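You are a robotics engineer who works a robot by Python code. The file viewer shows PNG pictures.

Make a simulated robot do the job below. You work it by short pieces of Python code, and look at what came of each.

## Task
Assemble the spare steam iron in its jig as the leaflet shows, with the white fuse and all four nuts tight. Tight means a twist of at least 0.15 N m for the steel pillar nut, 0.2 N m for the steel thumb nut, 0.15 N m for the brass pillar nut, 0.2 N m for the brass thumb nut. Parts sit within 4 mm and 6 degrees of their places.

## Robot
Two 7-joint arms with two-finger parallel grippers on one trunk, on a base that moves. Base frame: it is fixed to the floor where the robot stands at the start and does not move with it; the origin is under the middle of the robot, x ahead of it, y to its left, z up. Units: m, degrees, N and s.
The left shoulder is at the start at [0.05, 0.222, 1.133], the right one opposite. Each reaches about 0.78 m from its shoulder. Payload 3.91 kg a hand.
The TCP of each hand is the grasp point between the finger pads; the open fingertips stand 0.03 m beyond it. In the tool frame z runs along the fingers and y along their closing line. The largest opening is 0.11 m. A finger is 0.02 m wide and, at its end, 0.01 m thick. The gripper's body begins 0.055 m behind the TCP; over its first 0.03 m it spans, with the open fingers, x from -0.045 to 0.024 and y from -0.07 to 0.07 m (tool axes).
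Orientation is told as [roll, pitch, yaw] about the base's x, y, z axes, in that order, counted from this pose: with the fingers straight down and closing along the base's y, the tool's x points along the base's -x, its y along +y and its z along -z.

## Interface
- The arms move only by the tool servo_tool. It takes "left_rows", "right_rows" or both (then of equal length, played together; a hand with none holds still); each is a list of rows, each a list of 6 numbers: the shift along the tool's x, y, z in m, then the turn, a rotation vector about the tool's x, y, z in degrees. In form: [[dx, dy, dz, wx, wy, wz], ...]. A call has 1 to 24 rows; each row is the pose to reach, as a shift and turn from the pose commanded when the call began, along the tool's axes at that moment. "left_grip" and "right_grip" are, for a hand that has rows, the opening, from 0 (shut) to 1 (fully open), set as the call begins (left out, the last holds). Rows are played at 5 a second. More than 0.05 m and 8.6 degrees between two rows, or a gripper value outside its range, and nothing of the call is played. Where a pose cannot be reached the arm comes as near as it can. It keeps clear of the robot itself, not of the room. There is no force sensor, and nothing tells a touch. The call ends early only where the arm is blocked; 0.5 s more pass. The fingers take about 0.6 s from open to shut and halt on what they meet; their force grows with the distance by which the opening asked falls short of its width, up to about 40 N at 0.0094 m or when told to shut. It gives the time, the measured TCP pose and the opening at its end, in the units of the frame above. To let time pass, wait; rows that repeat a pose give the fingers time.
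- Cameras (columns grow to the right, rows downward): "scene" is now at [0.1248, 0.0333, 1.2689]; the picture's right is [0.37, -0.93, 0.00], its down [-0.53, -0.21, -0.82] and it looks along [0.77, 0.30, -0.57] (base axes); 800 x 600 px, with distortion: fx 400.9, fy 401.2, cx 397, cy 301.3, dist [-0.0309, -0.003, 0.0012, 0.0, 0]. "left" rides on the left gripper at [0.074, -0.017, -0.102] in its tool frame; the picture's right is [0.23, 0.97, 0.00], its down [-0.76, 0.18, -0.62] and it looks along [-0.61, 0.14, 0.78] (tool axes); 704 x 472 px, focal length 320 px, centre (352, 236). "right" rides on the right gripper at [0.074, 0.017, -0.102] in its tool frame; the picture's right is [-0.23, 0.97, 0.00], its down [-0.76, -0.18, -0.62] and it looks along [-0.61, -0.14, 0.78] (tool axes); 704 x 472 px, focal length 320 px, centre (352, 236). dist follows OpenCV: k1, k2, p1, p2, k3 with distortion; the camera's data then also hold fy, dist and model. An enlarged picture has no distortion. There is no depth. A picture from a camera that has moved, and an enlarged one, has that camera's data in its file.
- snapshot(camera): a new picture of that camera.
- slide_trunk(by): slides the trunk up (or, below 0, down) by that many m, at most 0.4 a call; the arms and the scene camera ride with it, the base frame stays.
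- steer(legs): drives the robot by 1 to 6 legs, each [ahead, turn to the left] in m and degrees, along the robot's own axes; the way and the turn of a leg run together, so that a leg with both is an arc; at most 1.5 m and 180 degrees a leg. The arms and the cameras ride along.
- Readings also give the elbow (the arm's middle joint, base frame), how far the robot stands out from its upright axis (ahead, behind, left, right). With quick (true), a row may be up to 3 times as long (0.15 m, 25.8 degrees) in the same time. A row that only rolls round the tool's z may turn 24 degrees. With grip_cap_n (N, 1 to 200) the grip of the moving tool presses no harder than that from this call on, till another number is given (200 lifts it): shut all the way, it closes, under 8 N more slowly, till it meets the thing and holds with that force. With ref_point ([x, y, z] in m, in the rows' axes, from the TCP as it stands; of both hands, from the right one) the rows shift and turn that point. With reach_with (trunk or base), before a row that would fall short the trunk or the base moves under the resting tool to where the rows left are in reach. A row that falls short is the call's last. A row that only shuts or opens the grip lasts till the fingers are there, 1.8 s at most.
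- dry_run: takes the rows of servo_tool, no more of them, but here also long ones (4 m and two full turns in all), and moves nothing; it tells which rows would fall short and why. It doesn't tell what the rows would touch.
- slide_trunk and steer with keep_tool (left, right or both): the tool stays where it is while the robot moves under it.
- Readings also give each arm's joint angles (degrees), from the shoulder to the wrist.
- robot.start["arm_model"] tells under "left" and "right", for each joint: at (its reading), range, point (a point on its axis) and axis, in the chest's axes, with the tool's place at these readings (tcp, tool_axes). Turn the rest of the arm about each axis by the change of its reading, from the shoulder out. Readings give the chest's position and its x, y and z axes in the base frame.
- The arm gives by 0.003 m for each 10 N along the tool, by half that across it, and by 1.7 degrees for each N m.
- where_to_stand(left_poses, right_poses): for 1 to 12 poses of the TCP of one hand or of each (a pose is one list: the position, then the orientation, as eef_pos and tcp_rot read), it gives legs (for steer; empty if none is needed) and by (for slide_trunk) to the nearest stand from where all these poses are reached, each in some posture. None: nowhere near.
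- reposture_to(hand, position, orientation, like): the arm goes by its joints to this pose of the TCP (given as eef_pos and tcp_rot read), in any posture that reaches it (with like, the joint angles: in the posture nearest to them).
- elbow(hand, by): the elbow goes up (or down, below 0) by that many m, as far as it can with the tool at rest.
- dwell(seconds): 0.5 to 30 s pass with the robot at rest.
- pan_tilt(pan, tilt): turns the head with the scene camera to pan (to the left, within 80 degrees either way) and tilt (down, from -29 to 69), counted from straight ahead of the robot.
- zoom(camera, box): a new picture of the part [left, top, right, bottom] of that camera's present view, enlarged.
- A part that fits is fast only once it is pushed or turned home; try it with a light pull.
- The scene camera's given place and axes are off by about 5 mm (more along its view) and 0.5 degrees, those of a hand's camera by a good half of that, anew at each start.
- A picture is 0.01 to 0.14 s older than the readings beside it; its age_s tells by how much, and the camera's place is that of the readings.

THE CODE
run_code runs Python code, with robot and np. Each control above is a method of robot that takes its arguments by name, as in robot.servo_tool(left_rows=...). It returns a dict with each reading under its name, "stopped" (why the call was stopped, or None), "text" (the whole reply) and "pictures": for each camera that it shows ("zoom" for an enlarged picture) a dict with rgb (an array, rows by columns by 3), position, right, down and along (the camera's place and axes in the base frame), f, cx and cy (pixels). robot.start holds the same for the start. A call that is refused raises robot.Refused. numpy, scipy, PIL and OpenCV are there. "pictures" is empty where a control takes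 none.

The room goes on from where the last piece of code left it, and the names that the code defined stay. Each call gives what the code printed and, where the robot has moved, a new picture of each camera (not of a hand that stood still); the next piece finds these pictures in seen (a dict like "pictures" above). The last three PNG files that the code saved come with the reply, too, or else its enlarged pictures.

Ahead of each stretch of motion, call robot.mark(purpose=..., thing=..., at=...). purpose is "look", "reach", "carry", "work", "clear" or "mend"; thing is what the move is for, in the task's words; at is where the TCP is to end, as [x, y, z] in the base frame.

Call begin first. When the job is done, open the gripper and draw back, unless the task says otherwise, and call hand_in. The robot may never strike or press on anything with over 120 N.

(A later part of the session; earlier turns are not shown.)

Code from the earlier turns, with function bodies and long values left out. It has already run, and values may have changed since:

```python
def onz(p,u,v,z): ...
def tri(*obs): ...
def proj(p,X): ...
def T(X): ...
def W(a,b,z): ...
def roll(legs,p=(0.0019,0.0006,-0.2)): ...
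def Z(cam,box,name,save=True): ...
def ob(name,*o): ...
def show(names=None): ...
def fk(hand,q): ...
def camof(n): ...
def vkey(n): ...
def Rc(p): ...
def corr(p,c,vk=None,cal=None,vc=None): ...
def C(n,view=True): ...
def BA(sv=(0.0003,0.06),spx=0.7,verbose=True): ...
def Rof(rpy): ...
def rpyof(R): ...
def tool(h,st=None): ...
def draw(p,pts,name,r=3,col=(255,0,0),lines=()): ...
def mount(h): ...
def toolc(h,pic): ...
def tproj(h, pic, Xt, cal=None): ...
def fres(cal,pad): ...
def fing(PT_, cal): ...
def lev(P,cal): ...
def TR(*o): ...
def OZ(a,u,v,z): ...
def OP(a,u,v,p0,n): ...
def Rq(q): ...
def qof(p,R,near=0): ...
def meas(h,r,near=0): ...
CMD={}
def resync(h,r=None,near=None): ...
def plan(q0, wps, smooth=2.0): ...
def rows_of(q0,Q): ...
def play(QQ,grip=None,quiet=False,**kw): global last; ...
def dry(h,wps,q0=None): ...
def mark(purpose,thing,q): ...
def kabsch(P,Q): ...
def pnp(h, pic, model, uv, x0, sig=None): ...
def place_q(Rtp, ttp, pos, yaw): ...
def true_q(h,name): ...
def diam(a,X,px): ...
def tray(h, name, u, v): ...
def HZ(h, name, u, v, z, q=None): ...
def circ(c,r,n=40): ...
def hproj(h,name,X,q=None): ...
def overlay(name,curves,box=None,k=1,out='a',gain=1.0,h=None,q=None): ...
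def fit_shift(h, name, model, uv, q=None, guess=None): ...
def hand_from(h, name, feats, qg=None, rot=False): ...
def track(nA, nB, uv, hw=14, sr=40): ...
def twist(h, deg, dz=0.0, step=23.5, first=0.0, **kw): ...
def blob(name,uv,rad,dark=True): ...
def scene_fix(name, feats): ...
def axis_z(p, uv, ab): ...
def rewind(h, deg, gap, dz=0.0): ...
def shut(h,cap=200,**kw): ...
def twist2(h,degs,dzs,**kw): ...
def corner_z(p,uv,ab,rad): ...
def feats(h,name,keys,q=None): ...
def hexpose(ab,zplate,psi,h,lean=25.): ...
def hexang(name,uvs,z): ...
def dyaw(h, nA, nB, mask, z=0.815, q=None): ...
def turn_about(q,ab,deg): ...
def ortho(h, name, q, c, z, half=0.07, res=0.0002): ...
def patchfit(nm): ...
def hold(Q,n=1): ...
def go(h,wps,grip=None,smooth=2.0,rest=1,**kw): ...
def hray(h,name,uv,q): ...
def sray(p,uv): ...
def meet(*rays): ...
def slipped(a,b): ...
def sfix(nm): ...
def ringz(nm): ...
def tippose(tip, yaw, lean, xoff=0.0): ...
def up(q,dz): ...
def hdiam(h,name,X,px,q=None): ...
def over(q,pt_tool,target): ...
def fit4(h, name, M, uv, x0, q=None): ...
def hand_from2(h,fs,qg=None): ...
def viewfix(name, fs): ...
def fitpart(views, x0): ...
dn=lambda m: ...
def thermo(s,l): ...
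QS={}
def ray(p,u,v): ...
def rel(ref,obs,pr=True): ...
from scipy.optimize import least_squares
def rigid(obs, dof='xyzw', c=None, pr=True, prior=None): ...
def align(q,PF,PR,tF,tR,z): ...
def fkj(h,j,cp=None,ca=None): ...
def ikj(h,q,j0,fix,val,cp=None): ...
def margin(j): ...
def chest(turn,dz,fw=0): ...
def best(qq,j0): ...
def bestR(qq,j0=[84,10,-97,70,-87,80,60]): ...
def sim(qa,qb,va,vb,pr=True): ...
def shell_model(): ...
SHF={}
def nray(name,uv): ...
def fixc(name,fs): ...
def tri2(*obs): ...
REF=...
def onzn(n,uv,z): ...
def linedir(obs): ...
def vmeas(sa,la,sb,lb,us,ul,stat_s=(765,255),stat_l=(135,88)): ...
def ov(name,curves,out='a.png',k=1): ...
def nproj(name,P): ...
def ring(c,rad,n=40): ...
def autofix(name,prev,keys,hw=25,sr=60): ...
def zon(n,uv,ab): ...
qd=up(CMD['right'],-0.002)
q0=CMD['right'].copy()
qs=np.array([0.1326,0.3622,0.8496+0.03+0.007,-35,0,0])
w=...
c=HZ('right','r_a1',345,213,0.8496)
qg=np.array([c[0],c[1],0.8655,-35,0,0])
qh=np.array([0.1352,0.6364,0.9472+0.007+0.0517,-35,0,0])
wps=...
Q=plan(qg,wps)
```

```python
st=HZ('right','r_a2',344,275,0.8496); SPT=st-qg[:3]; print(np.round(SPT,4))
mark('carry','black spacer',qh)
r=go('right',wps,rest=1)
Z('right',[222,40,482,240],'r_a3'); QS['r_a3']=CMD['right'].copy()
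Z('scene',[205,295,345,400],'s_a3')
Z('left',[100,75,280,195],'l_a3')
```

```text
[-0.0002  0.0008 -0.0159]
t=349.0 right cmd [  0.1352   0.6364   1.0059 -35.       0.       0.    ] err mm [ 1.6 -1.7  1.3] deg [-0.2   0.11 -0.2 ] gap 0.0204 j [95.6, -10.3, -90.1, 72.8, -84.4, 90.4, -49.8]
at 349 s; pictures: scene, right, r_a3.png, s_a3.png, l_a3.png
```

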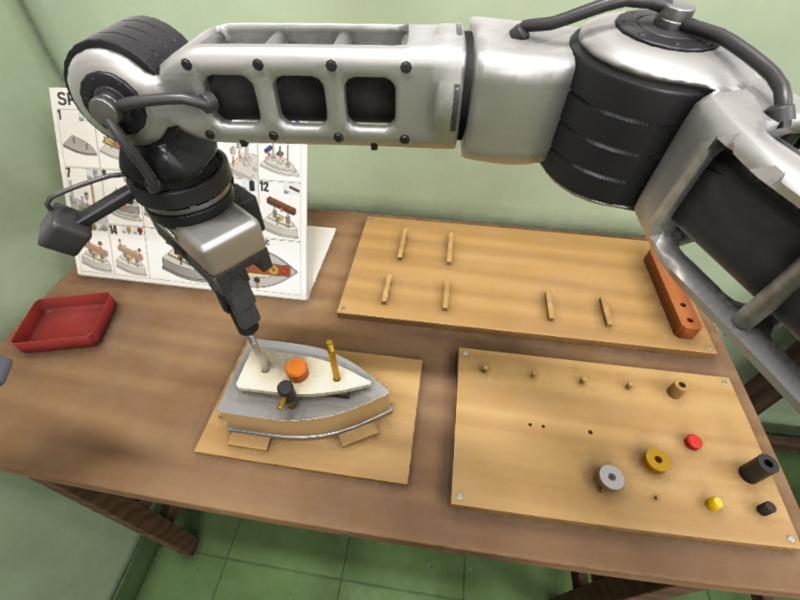

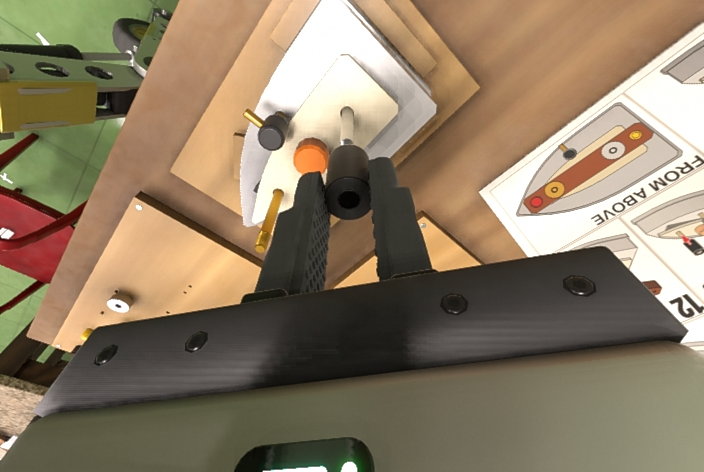

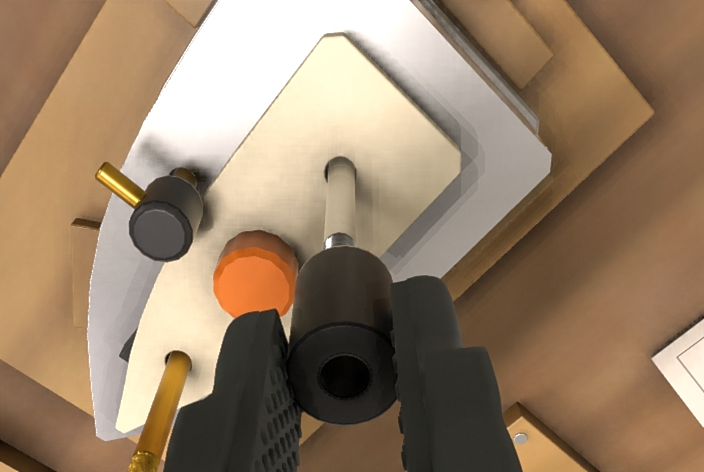

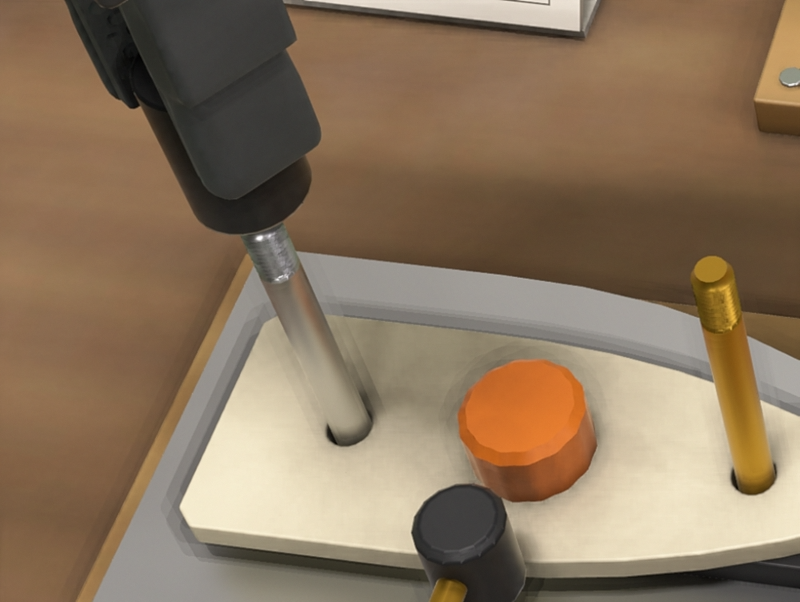

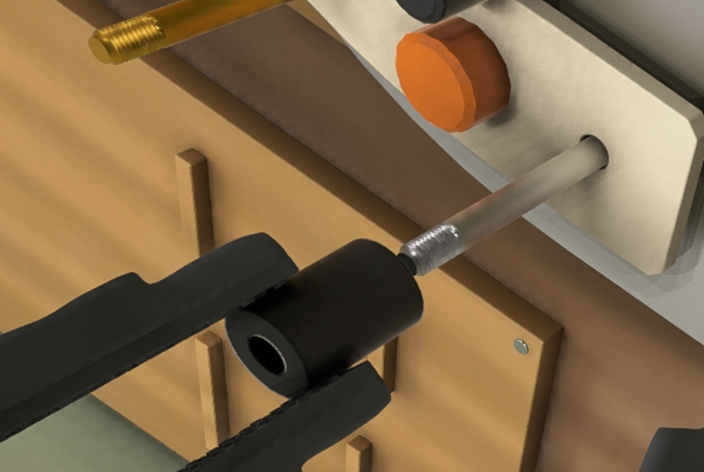

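```python
def ringfit(pts,c0,R,fitR=False):
    rays=[nray(n,uv) for n,L in pts.items() for uv in L]
    def res(x):
        out=[]
        for o,d in rays:
            X=o+d*(x[2]-o[2])/d[2]; v=X[:2]-x[:2]; nn=v/np.linalg.norm(v)
            k=1/np.sqrt(1+((d[:2]@nn)/d[2])**2)
            out.append((np.linalg.norm(v)-(x[3] if fitR else R))*k*1e3)
        return np.array(out)
    s=least_squares(res,np.r_[c0,R] if fitR else np.array(c0,float),x_scale=1e-3)
    print('rms',round(float(np.sqrt(np.mean(s.fun**2))),2),'R',round(s.x[3]*1e3,2) if fitR else '',end=' '); return s.x[:3]
fixc('s_a3',[('F',(711,269)),('vt',(459,521)),('kt',(524,407))])
fixc('l_a3',[('F',(98,51)),('kt',(432,86)),('R',(408,264))])
fixc('r_a3',[('vt',(161,236)),('kt',(254,285))])
pts={'s_a3':[(197,219),(215,231),(240,235),(270,226),(295,208),(308,190),(311,175)],'l_a3':[(368,238),(390,250),(407,268),(419,290),(423,308),(418,320)]}
print(np.round((ringfit(pts,REF['R']+[0,0,0.007],0.0107)-REF['R'])*1e3,2))
print(np.round((ringfit(pts,REF['R']+[0,0,0.007],0.0107,True)-REF['R'])*1e3,2))
X=tri2(('r_a3',(344,377)),('l_a3',(266,354))); print('top',np.round((X[0]-REF['R'])*1e3,2),X[1])
print('by hand',np.round((CMD['right'][:3]+SHF['r_a3']+SPT-REF['R'])*1e3,2))
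```

```text
s_a3 shift [ 1.6  0.7 -0.9] res [0.15, 0.59, 0.47]
l_a3 shift [-0.4  0.8 -0.8] res [0.13, 0.42, 0.35]
r_a3 shift [ 2.4 -0.2  1.8] res [0.61, 0.65]
rms 0.12 R  [ 1.43 -0.5   7.39]
rms 0.11 R 10.79 [ 1.42 -0.49  7.5 ]
top [ 2.22 -0.88 41.92] 0.0001
by hand [ 1.01  0.94 44.78]
at 349 s; pictures: none, as the robot has not moved
```

```python
q0=CMD['right'].copy(); q0[0]-=0.0012; q0[1]+=0.0004
qd=up(q0,-0.016)
mark('carry','black spacer',qd)
r=go('right',[(up(q0,-0.003),0.003),(qd,0.004)],rest=1,smooth=0.5)
Z('left',[100,75,280,195],'l_a4')
Z('scene',[205,295,345,400],'s_a4')
```

```text
t=350.3 right cmd [  0.134    0.6368   0.9899 -35.       0.       0.    ] err mm [ 1.1 -0.8  0.7] deg [-0.2   0.11 -0.2 ] gap 0.0204 j [94.1, -10.3, -91.4, 73.4, -85.5, 89.0, -49.3]
at 350 s; pictures: scene, right, l_a4.png, s_a4.png
```

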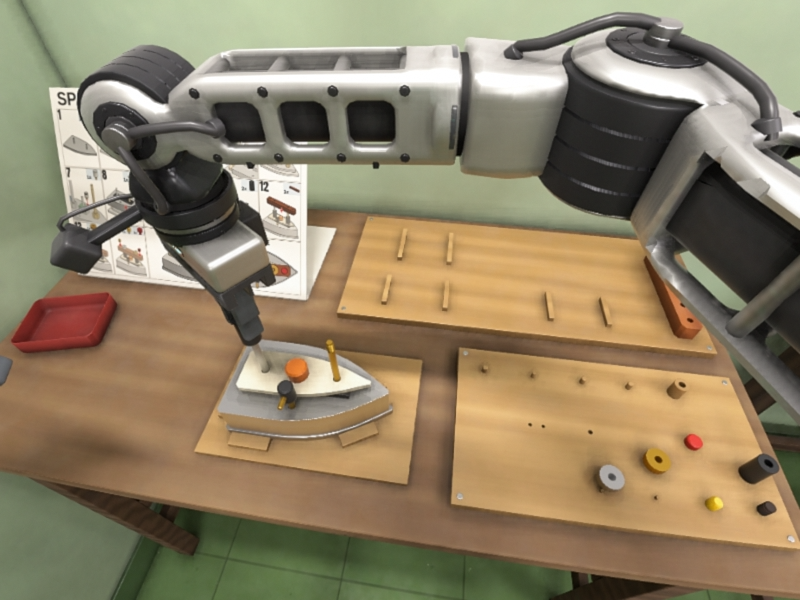

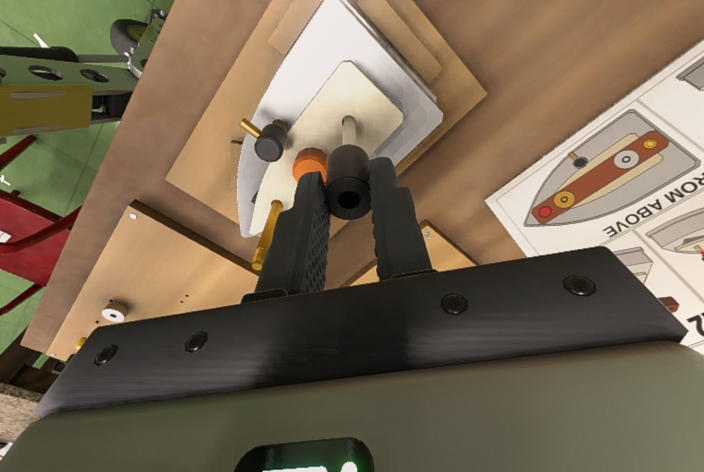

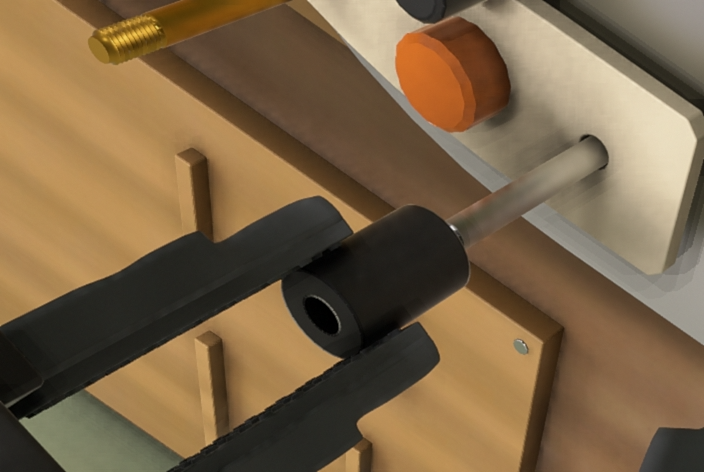

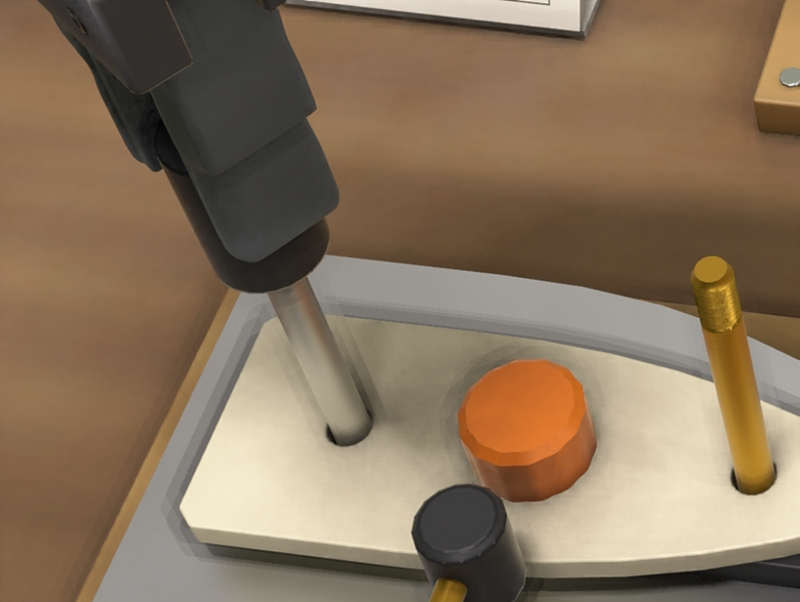

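```python
q0=CMD['right'].copy(); qd=q0.copy(); qd[2]=0.9268
mark('carry','black spacer',qd)
r=go('right',[(up(qd,0.015),0.015),(qd,0.006)],rest=1)
Z('left',[100,25,280,155],'l_a5')
Z('scene',[730,440,800,495],'s_sb')
```

```text
t=352.2 right cmd [  0.134    0.6368   0.9268 -35.       0.       0.    ] err mm [ 1.4 -1.2  1.6] deg [-0.2   0.11 -0.2 ] gap 0.0204 j [88.1, -10.7, -96.7, 72.8, -89.9, 83.3, -49.2]
at 352 s; pictures: scene, right, l_a5.png, s_sb.png
```

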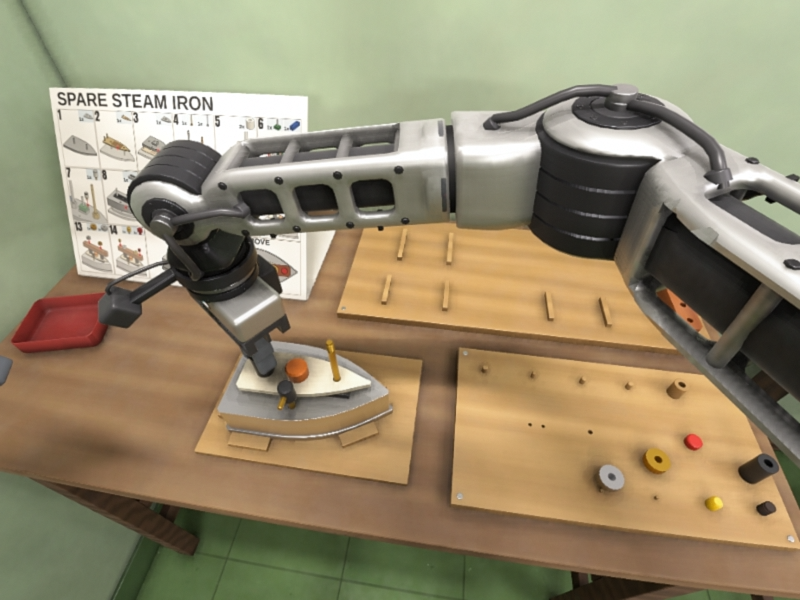

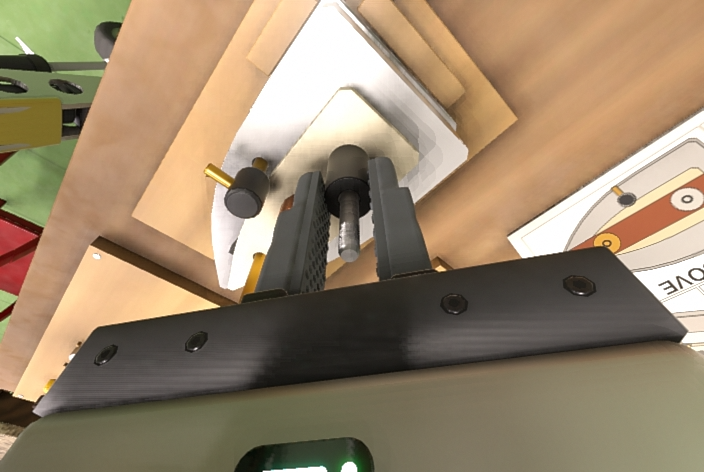

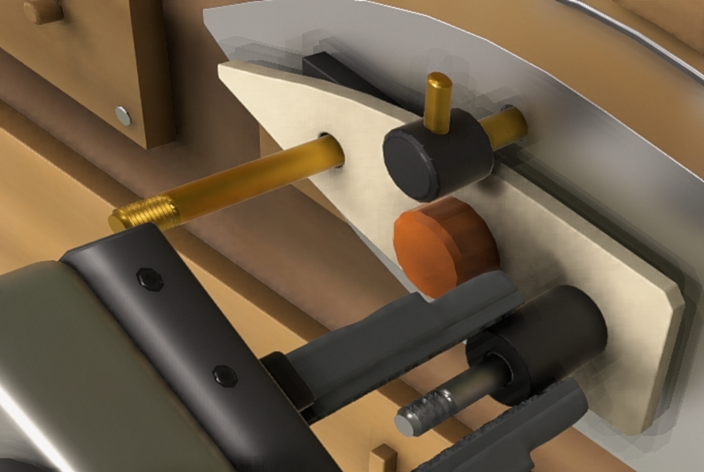

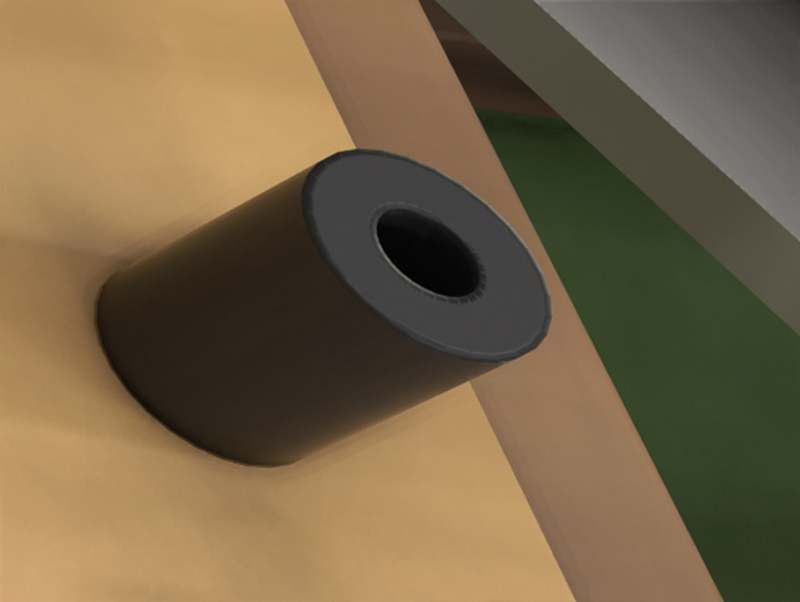

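```python
print(np.round(OZ('s_sb',428,253,0.8496),4))
q0=CMD['right'].copy()
qs=np.array([0.1097,0.0636,0.8496+0.03+0.007,-35,0,0])
w=[(up(q0,0.002),0.002),(up(q0,0.025),0.015),(np.array([0.134,0.636,0.99,-35,0,0]),0.035),(np.array([0.134,0.60,1.003,-35,0,0]),0.035),(np.array([0.14,0.49,1.0,-35,0,0]),0.045),(np.array([0.14,0.25,0.96,-35,0,0]),0.048),(up(qs,0.04)+np.array([0.003,0.015,0,0,0,0]),0.045),(qs,0.02)]
Q=plan(CMD['right'],w); print(len(Q),np.round(Q[:9,:3],3))
dry('right',w)
mark('reach','black spacer',qs)
r=play({'right':hold(Q)},grip={'right':0.034},grip_cap_n=200)
Z('right',[252,100,452,270],'r_b1'); QS['r_b1']=CMD['right'].copy()
Z('scene',[230,320,350,410],'s_b1')
```

```text
[0.1097 0.063  0.8496]
21 [[0.134 0.637 0.927]
 [0.134 0.637 0.932]
 [0.134 0.637 0.943]
 [0.134 0.636 0.965]
 [0.134 0.624 0.989]
 [0.135 0.594 1.   ]
 [0.137 0.553 1.002]
 [0.139 0.509 1.   ]
 [0.14  0.465 0.995]]
21 rows; every row is in reach
t=357.0 right cmd [  0.1097   0.0636   0.8866 -35.       0.       0.    ] err mm [-0.2 -1.6 -0. ] deg [-0.2   0.11 -0.2 ] gap 0.0343 j [81.0, 106.0, -101.3, 128.4, -100.5, 72.9, -109.1]
at 357 s; pictures: scene, right, r_b1.png, s_b1.png
```

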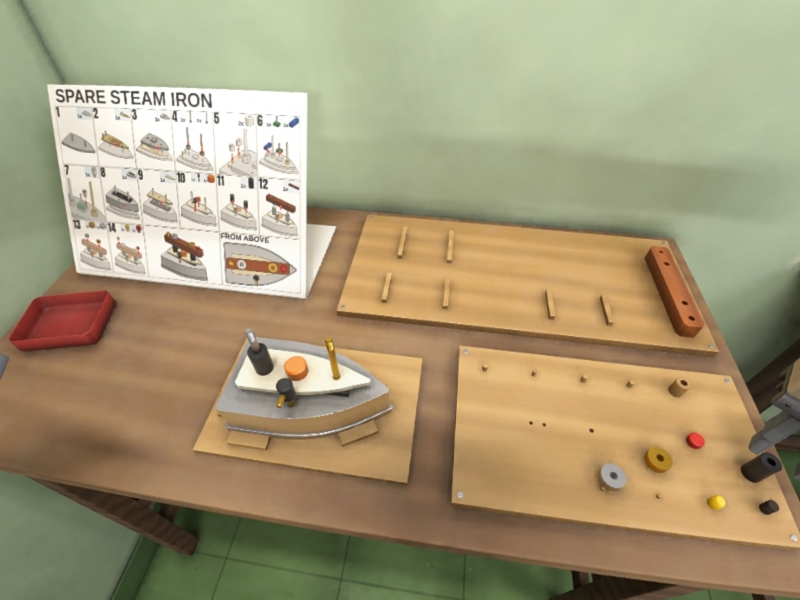

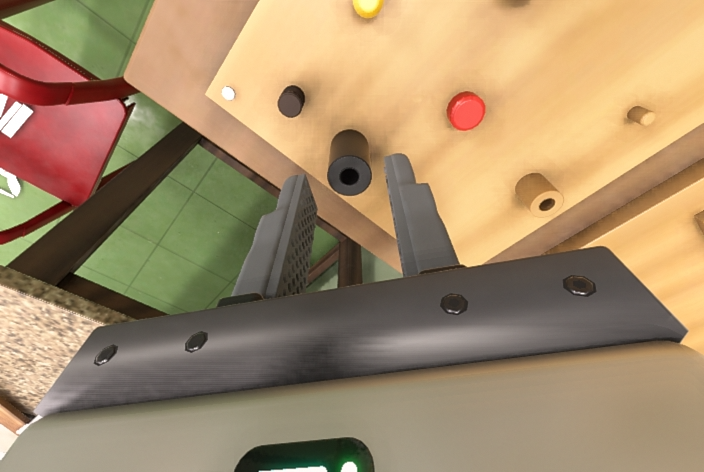

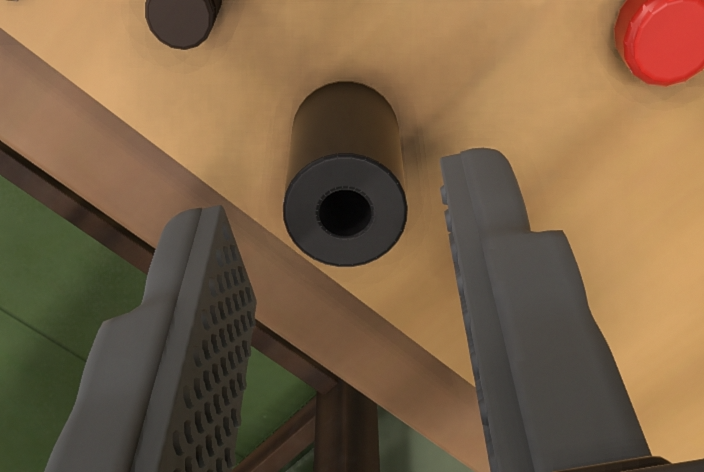

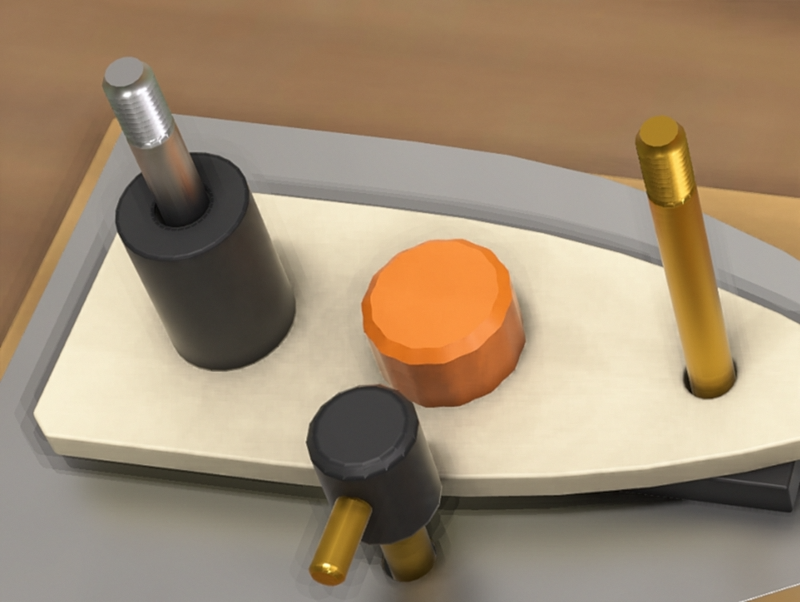

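```python
Z('scene',[630,235,730,345],'s_h0')
c=HZ('right','r_b1',345,212,0.8496); print(np.round(c,4))
qg=np.array([c[0],c[1],0.8655,-35,0,0])
mark('reach','black spacer',qg)
r=go('right',[(qg,0.009)],grip=0.032,rest=1)
r=shut('right',20)
Z('right',[252,100,452,270],'r_b2',save=False); QS['r_b2']=CMD['right'].copy()
print(track('r_a2','r_b2',(344,275),hw=45,sr=20))
assert 0.018<r['right_finger_gap']<0.023
qh=np.array([0.1343,0.5496,0.9472+0.007+0.0517,-35,0,0])
wps=[(up(qg,0.018),0.009),(up(qg,0.06)+np.array([0.003,0.008,0,0,0,0]),0.03),(np.array([0.14,0.30,1.0,-35,0,0]),0.048),(np.array([qh[0],qh[1]-0.04,1.022,-35,0,0]),0.045),(up(qh,0.008),0.02),(qh,0.006)]
mark('carry','black spacer',qh)
r=go('right',wps,rest=1)
Z('scene',[270,295,410,400],'s_b3')
Z('left',[50,25,230,145],'l_b3')
```

```text
[0.1097 0.0642 0.8496]
t=358.3 right cmd [  0.1097   0.0642   0.8655 -35.       0.       0.    ] err mm [-1.2 -1.2  1.3] deg [-0.2   0.11 -0.2 ] gap 0.0315 j [78.9, 104.2, -103.9, 127.1, -103.1, 68.7, -107.9]
t=359.4 right cmd [  0.1097   0.0642   0.8655 -35.       0.       0.    ] err mm [-1.4 -1.1  1.3] deg [-0.2   0.11 -0.2 ] gap 0.0203 j [78.8, 104.2, -103.9, 127.1, -103.1, 68.7, -107.9]
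(array([345.1071, 279.6835]), 0.9643408060073853)
t=363.5 right cmd [  0.1343   0.5496   1.0059 -35.       0.       0.    ] err mm [ 0.3 -0.8  0.7] deg [-0.2   0.11 -0.2 ] gap 0.0203 j [94.0, 6.9, -87.7, 95.9, -85.8, 92.2, -43.7]
at 364 s; pictures: scene, right, s_h0.png, s_b3.png, l_b3.png
```

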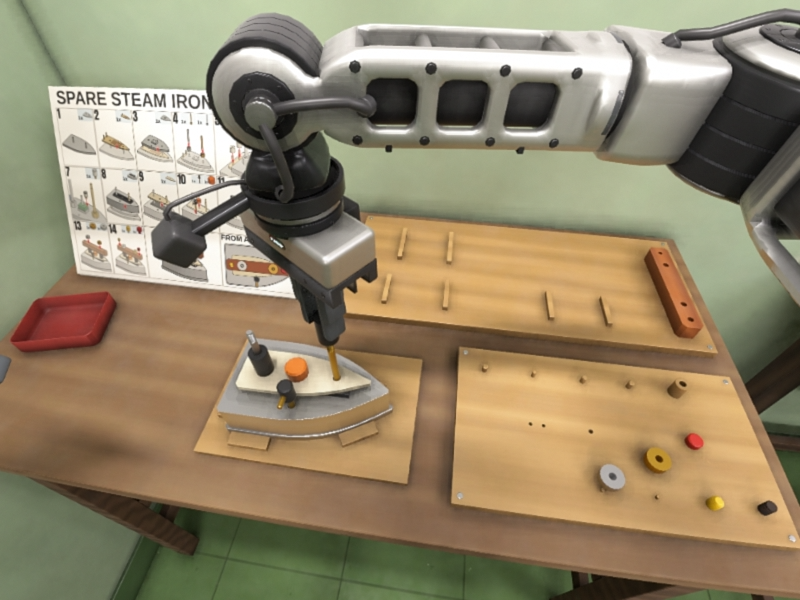

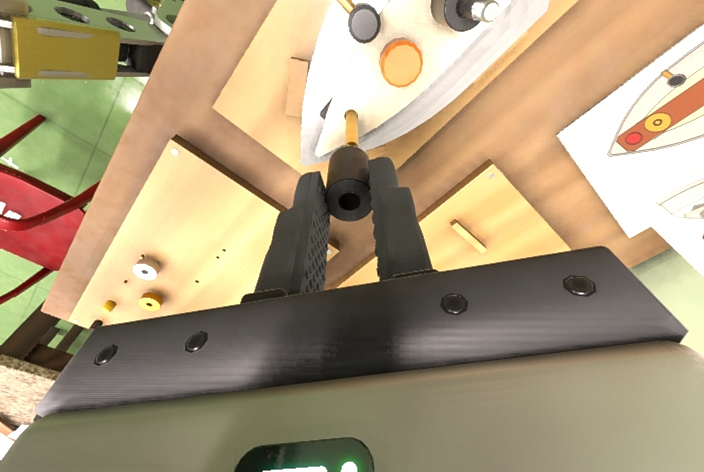

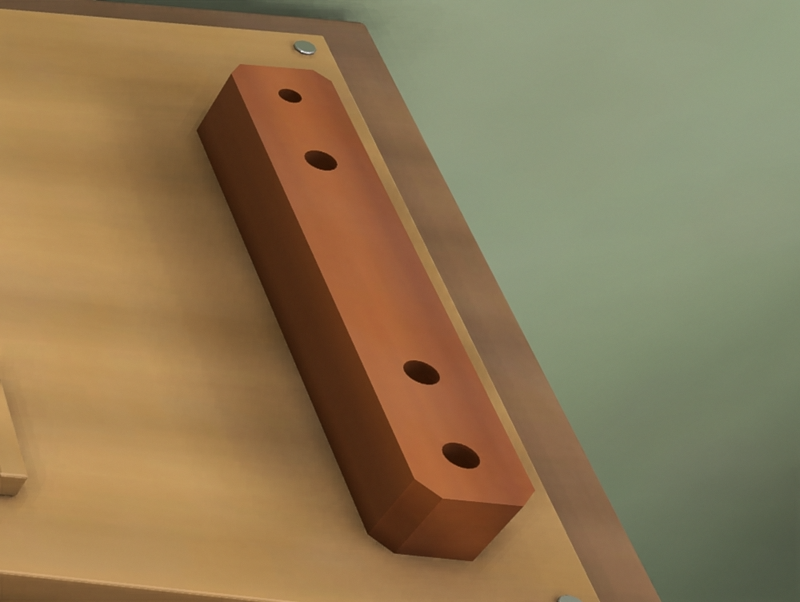

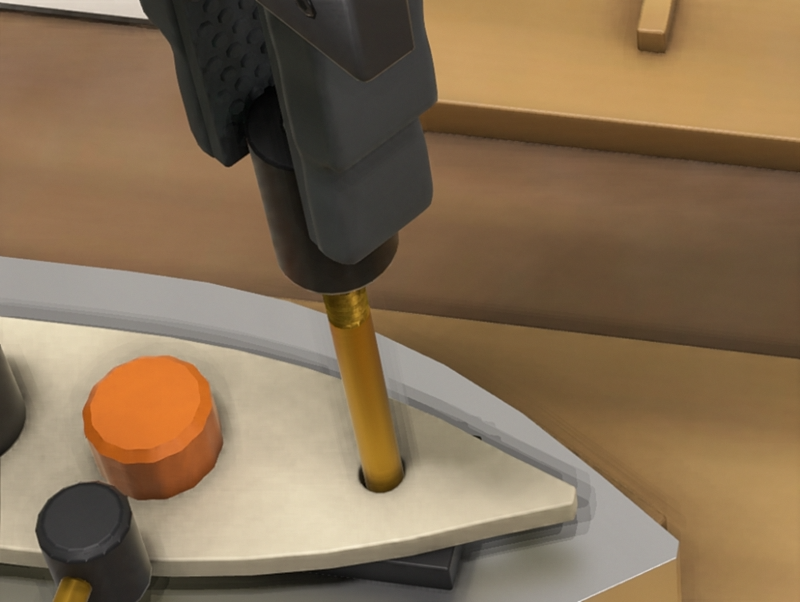

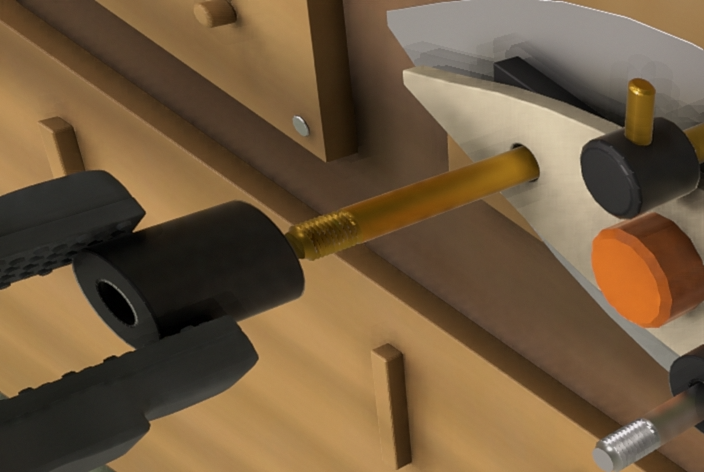

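```python
fixc('s_b3',[('vt',(83,519)),('kt',(148,404))])
fixc('l_b3',[('vt',(604,179)),('kt',(627,277)),('R',(602,459))])
print('F in left',nproj('l_b3',REF['F']),'rod line scene',nproj('s_b3',REF['F']-[0,0,0.012]),nproj('s_b3',REF['F']-[0,0,0.071]))
pts={'s_b3':[(279,266),(293,283),(315,293),(345,292),(372,280),(390,261),(398,241)],'l_b3':[(245,201),(268,214),(287,237),(300,263),(304,283),(299,297)]}
e_=ringfit(pts,REF['F']+[0,0,0.007],0.0107)-REF['F']; print(np.round(e_*1e3,2))
```

```text
s_b3 shift [ 1.6  0.3 -0.6] res [0.52, 0.49]
l_b3 shift [ 1.3  0.3 -1.8] res [0.16, 0.32, 0.49]
F in left [291.575  242.7248] rod line scene [345.9015 303.9614] [382.4225 472.6028]
rms 0.15 R  [ 0.02 -0.62  6.22]
at 364 s; pictures: none, as the robot has not moved
```

```python
q0=CMD['right'].copy(); q0[1]+=0.0005
qd=up(q0,-0.017); qe=q0.copy(); qe[2]=0.9280
mark('carry','black spacer',qe)
r=go('right',[(up(q0,-0.003),0.003),(qd,0.004)],rest=0,smooth=0.5)
ez=T(np.array(r['right_eef_pos']))[2]-qd[2]
Z('right',[252,100,452,270],'r_b4',save=False); tr=track('r_b2','r_b4',(345,280),hw=45,sr=25); print(ez,tr)
if ez<0.0035 and np.linalg.norm(tr[0]-(345,280))<4:
    r=go('right',[(up(qe,0.015),0.015),(qe,0.006)],rest=1)
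Z('left',[100,25,280,155],'l_b5')
Z('scene',[230,320,400,440],'s_b5')
for k,uv in enumerate([(461,455),(421,372),(321,160),(290,96)]): print(k,np.round(OZ('s_h0',*uv,0.8383),4))
for uv in [(415,479),(443,499),(522,505),(534,492),(241,64),(230,75),(313,69),(332,81)]: print(np.round(OZ('s_h0',*uv,0.8383),4))
```

```text
t=365.0 right cmd [  0.1343   0.5501   0.9889 -35.       0.       0.    ] err mm [ 0.8 -1.6  1.5] deg [-0.2   0.11 -0.2 ] gap 0.0203 j [92.4, 6.8, -89.2, 95.9, -87.5, 90.7, -43.7]
0.0014999999999999458 (array([345.0327, 280.0594]), 0.9489834308624268)
t=366.9 right cmd [  0.1343   0.5501   0.928  -35.       0.       0.    ] err mm [ 0.9 -2.1  1.6] deg [-0.2   0.11 -0.2 ] gap 0.0203 j [86.7, 6.7, -94.5, 95.4, -93.8, 85.4, -43.8]
0 [0.3222 0.0736 0.8383]
1 [0.3521 0.074  0.8383]
2 [0.4391 0.0746 0.8383]
3 [0.4687 0.075  0.8383]
[0.3118 0.0885 0.8383]
[0.3057 0.0836 0.8383]
[0.3065 0.0639 0.8383]
[0.3115 0.0592 0.8383]
[0.4827 0.0857 0.8383]
[0.4767 0.0906 0.8383]
[0.4833 0.0639 0.8383]
[0.4781 0.0598 0.8383]
at 367 s; pictures: scene, right, l_b5.png, s_b5.png
```

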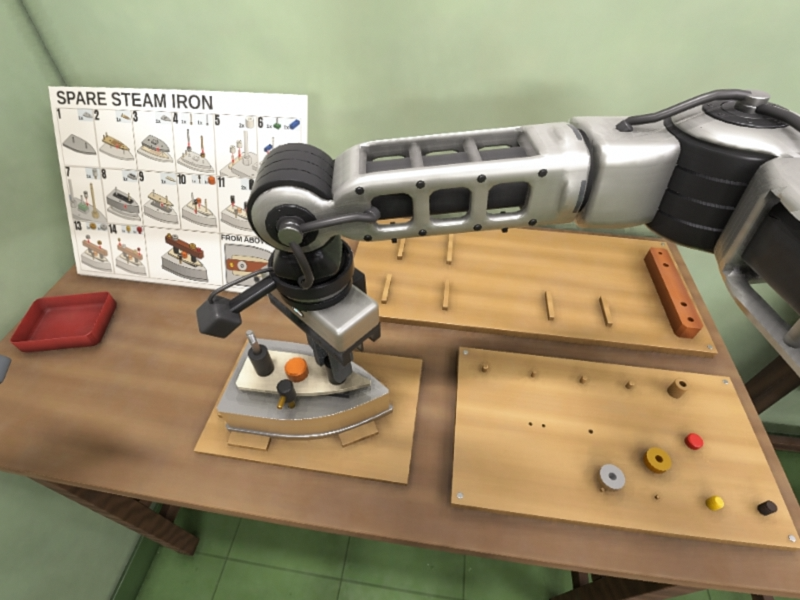

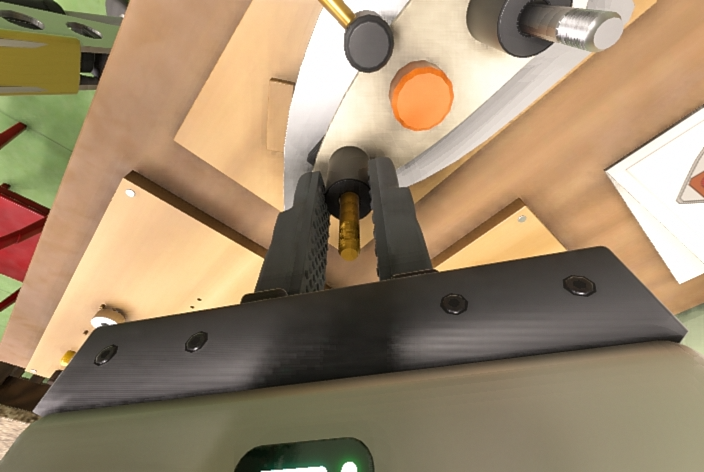

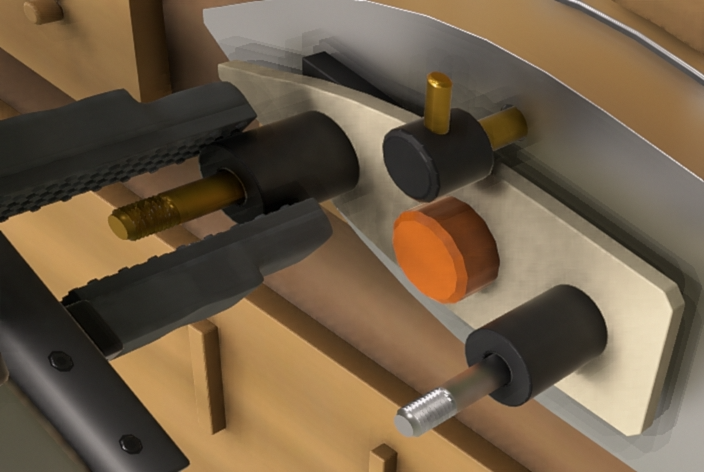

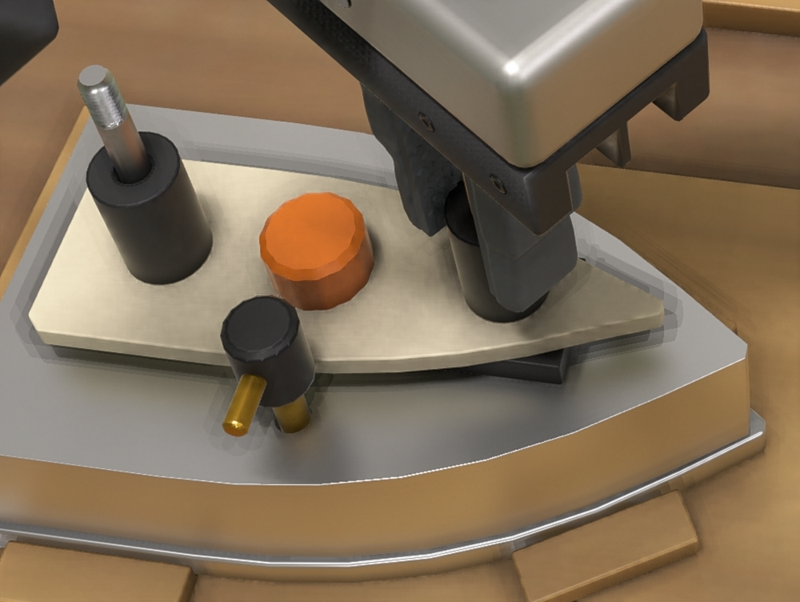

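```python
q0=CMD['right'].copy()
qs=np.array([0.3956,0.0752,0.8383+0.03+0.009,-179.5,0,0])
w=[(up(q0,0.002),0.002),(up(q0,0.025),0.015),(np.array([0.1345,0.549,0.99,-37,0,0]),0.035),(np.array([0.16,0.50,1.0,-52,0,0]),0.04),(up(qs,0.05)+np.array([-0.01,0.02,0,8,0,0]),0.048),(qs,0.02)]
Q=plan(CMD['right'],w); print(len(Q),np.round(Q[:8,:4],3))
dry('right',w)
mark('clear','black spacer',Q[4])
r=play({'right':Q[:6]},grip={'right':0.033},grip_cap_n=200)
mark('reach','handle',qs)
r=play({'right':hold(Q[6:])},grip={'right':0.048})
Z('right',[202,20,502,290],'r_h1'); QS['r_h1']=CMD['right'].copy()
Z('scene',[230,320,400,440],'s_h1')
Z('left',[100,25,280,155],'l_h1')
```

```text
25 [[  0.134   0.55    0.929 -35.   ]
 [  0.134   0.55    0.933 -35.   ]
 [  0.134   0.55    0.946 -35.106]
 [  0.135   0.549   0.968 -36.237]
 [  0.141   0.537   0.989 -40.639]
 [  0.153   0.513   0.997 -48.027]
 [  0.168   0.486   0.997 -56.139]
 [  0.183   0.459   0.993 -64.251]]
25 rows; every row is in reach
t=368.9 right cmd [  0.1534   0.5129   0.9966 -48.0267   0.       0.    ] err mm [ 1.  -1.1  0.8] deg [-0.17  0.14 -0.01] gap 0.0333 j [92.9, 14.4, -88.4, 100.1, -86.6, 91.6, -34.1]
t=373.0 right cmd [   0.3956    0.0752    0.8773 -179.5       0.        0.    ] err mm [-1.  -2.2 -0.1] deg [-0.   0.3 -0.2] gap 0.0474 j [80.5, 51.8, -93.4, 50.7, -87.5, 78.1, 10.3]
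at 373 s; pictures: scene, right, r_h1.png, s_h1.png, l_h1.png
```

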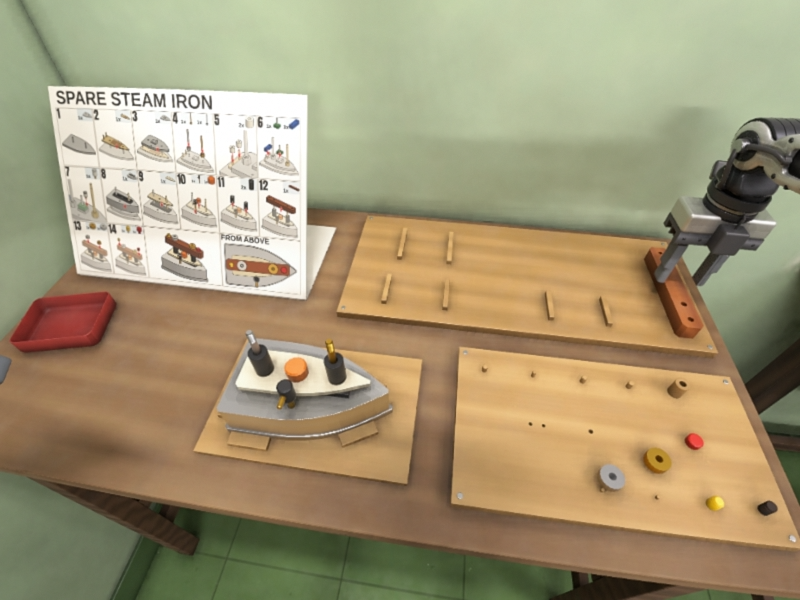

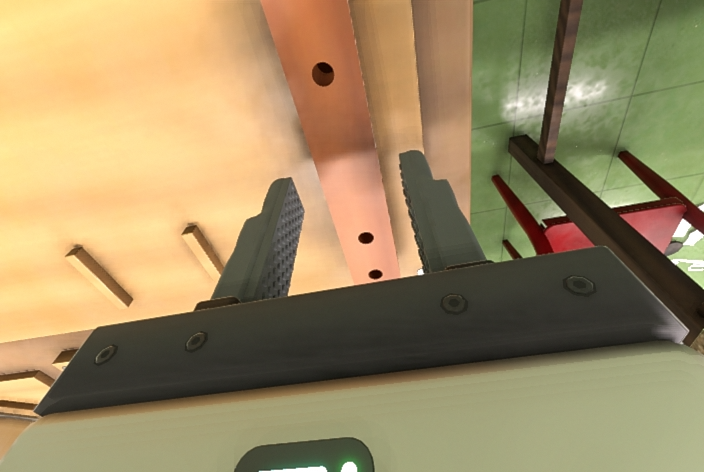

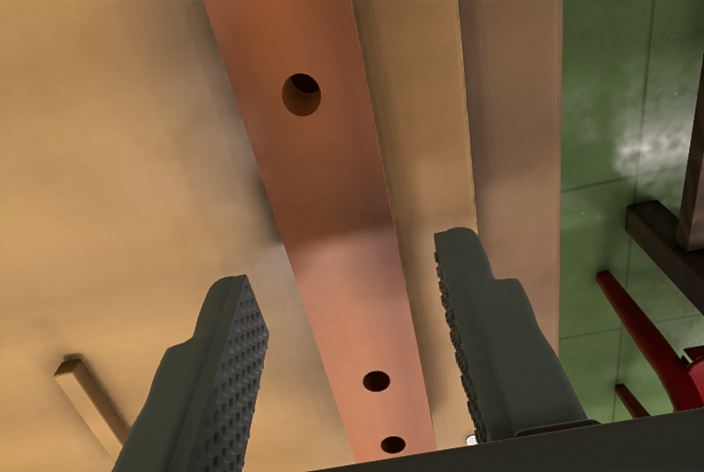

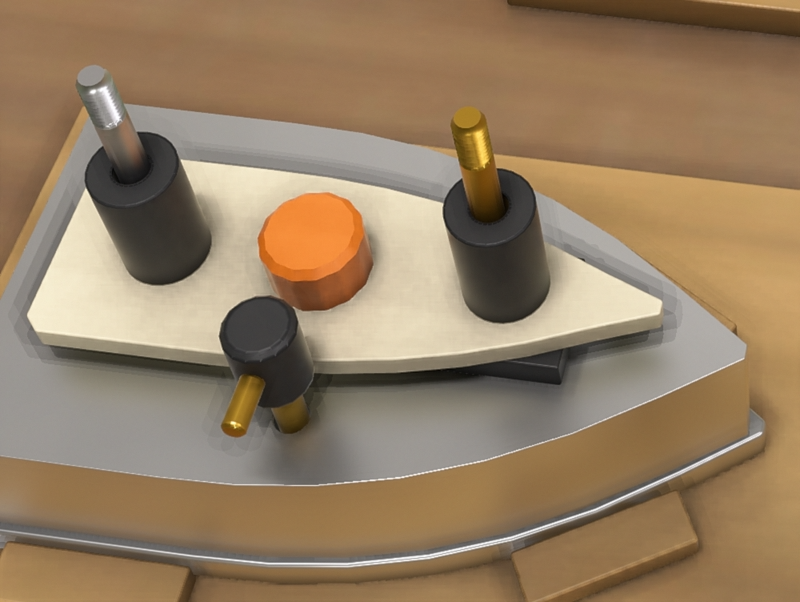

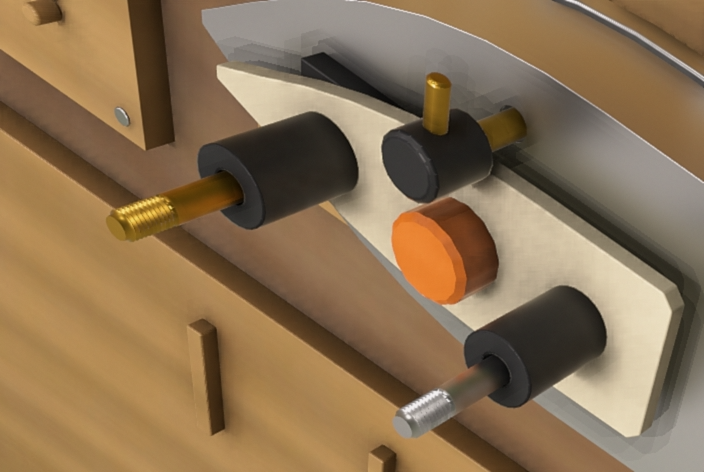

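```python
HD={'red':np.array([0.3222,0.0736,0.8383]),'F':np.array([0.3521,0.0739,0.8383]),'R':np.array([0.4391,0.0747,0.8383]),'yel':np.array([0.4689,0.0750,0.8383])}
hc=(HD['F']+HD['R'])/2
x_,tf=rigid([('r_h1',HD['R'],(302,94)),('r_h1',HD['F'],(376,381)),('r_h1',HD['red'],(393,444))],c=hc)
c=tf(hc); print(np.round(c,4), hdiam('right','r_h1',HD['R'],39))
qg=np.array([c[0],c[1],c[2]-0.017+0.03,-179.5+x_[3],0,0])
mark('reach','handle',qg)
r=go('right',[(qg,0.009)],grip=0.044,rest=1)
r=shut('right',30)
Z('right',[202,20,502,290],'r_h2'); QS['r_h2']=CMD['right'].copy()
```

```text
{'x': 2.09, 'y': 0.64, 'z': -1.71, 'w': -0.01} res [0.03 0.14 0.11]
[0.3977 0.0749 0.8366] 0.008998023408189962
t=374.6 right cmd [   0.3977    0.0749    0.8496 -179.505     0.        0.    ] err mm [-0.6 -0.7 -0.8] deg [ 0.   0.2 -0.2] gap 0.0444 j [77.1, 49.3, -93.2, 46.3, -86.9, 75.0, 8.3]
t=375.5 right cmd [   0.3977    0.0749    0.8496 -179.505     0.        0.    ] err mm [-0.7 -0.6 -1. ] deg [ 0.   0.2 -0.2] gap 0.0291 j [77.1, 49.2, -93.3, 46.3, -86.9, 75.0, 8.3]
at 376 s; pictures: scene, right, r_h2.png
```

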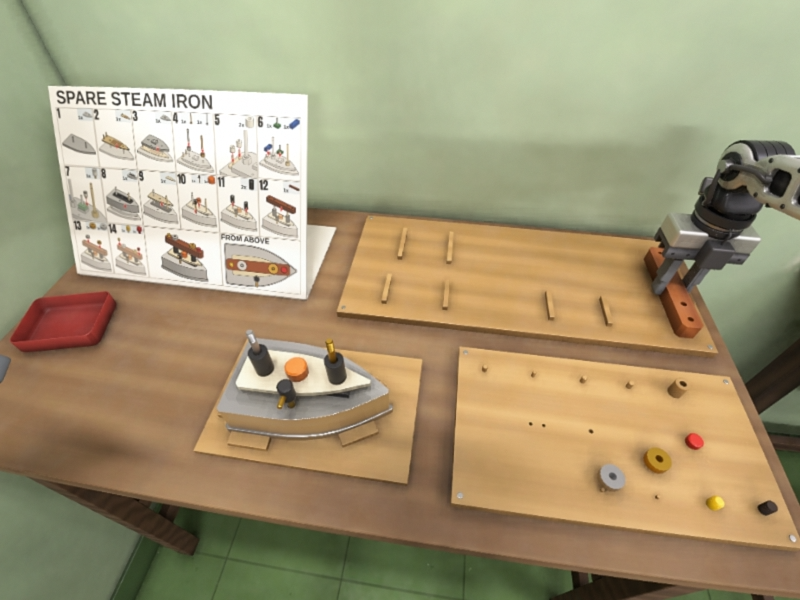

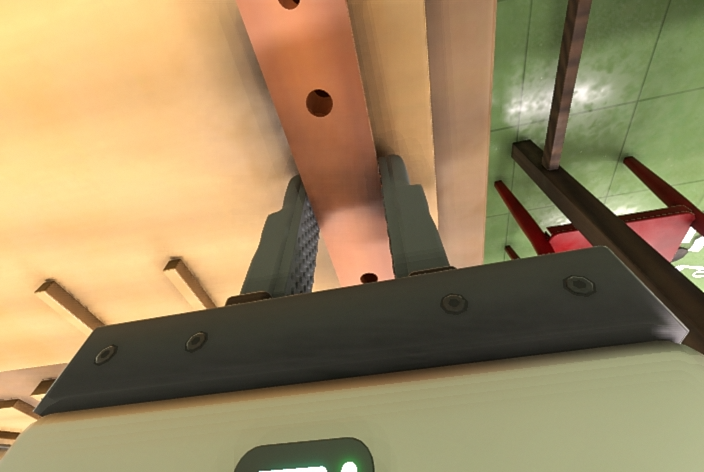

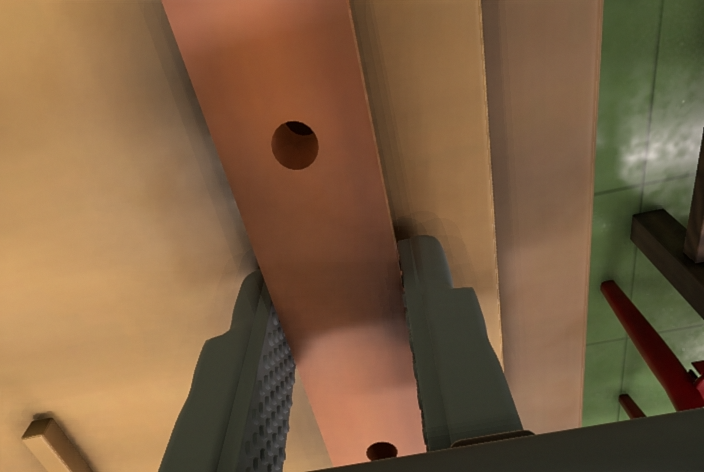

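```python
x_,tf=rigid([('r_h2',HD['R'],(295,145)),('r_h2',HD['F'],(382,453))],c=hc)
qg=CMD['right'].copy(); Rg=Rq(qg)
HDt={k:Rg.T@(tf(v)-qg[:3]) for k,v in HD.items()}; print({k:np.round(v*1e3,1) for k,v in HDt.items()})
qh=align(np.array([0.135,0.59,0.98,-90,0,0]),HDt['F'],HDt['R'],REF['F'][:2]-[0.0014,-0.0005],REF['R'][:2]-[0.0014,-0.0005],0.9785); print(qh)
wps=[(up(qg,0.02),0.012),(np.array([0.385,0.095,0.93,-172,0,0]),0.035),(np.array([0.24,0.38,1.01,-122,0,0]),0.048),(up(qh,0.022)+np.array([0.005,-0.025,0,-3,0,0]),0.04),(up(qh,0.008),0.015),(qh,0.006)]
Q=plan(qg,wps); print(len(Q)); print(np.round(Q[-10:,:4],3))
dry('right',wps)
mark('carry','handle',qh)
r=go('right',wps,rest=1)
Z('right',[202,0,502,290],'r_h3'); QS['r_h3']=CMD['right'].copy()
Z('scene',[190,270,400,425],'s_h3')
Z('left',[50,25,290,205],'l_h3')
```

```text
{'x': 1.2, 'y': 0.42, 'z': 0.17, 'w': 0.08} res [0. 0.]
{'red': array([-74.3,   0.4,  11.1]), 'F': array([-44.4,   0.3,  11.1]), 'R': array([42.6,  0.1, 11.1]), 'yel': array([72.4,  0. , 11.1])}
[  0.1348   0.5939   0.9896 -90.0563   0.       0.    ]
22
[[   0.221    0.416    1.01  -116.451]
 [   0.203    0.45     1.011 -111.281]
 [   0.185    0.484    1.011 -106.112]
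 [   0.167    0.517    1.011 -100.943]
 [   0.15     0.55     1.011  -96.048]
 [   0.14     0.573    1.008  -92.684]
 [   0.136    0.586    1.002  -90.977]
 [   0.135    0.593    0.995  -90.201]
 [   0.135    0.594    0.991  -90.056]
 [   0.135    0.594    0.99   -90.056]]
22 rows; every row is in reach
t=380.2 right cmd [  0.1348   0.5939   0.9896 -90.0563   0.       0.    ] err mm [ 1.4  0.1 -0.2] deg [-0.44 -0.3   0.1 ] gap 0.0291 j [93.4, -1.9, -90.1, 85.1, -86.8, 90.2, 9.3]
at 380 s; pictures: scene, right, r_h3.png, s_h3.png, l_h3.png
```

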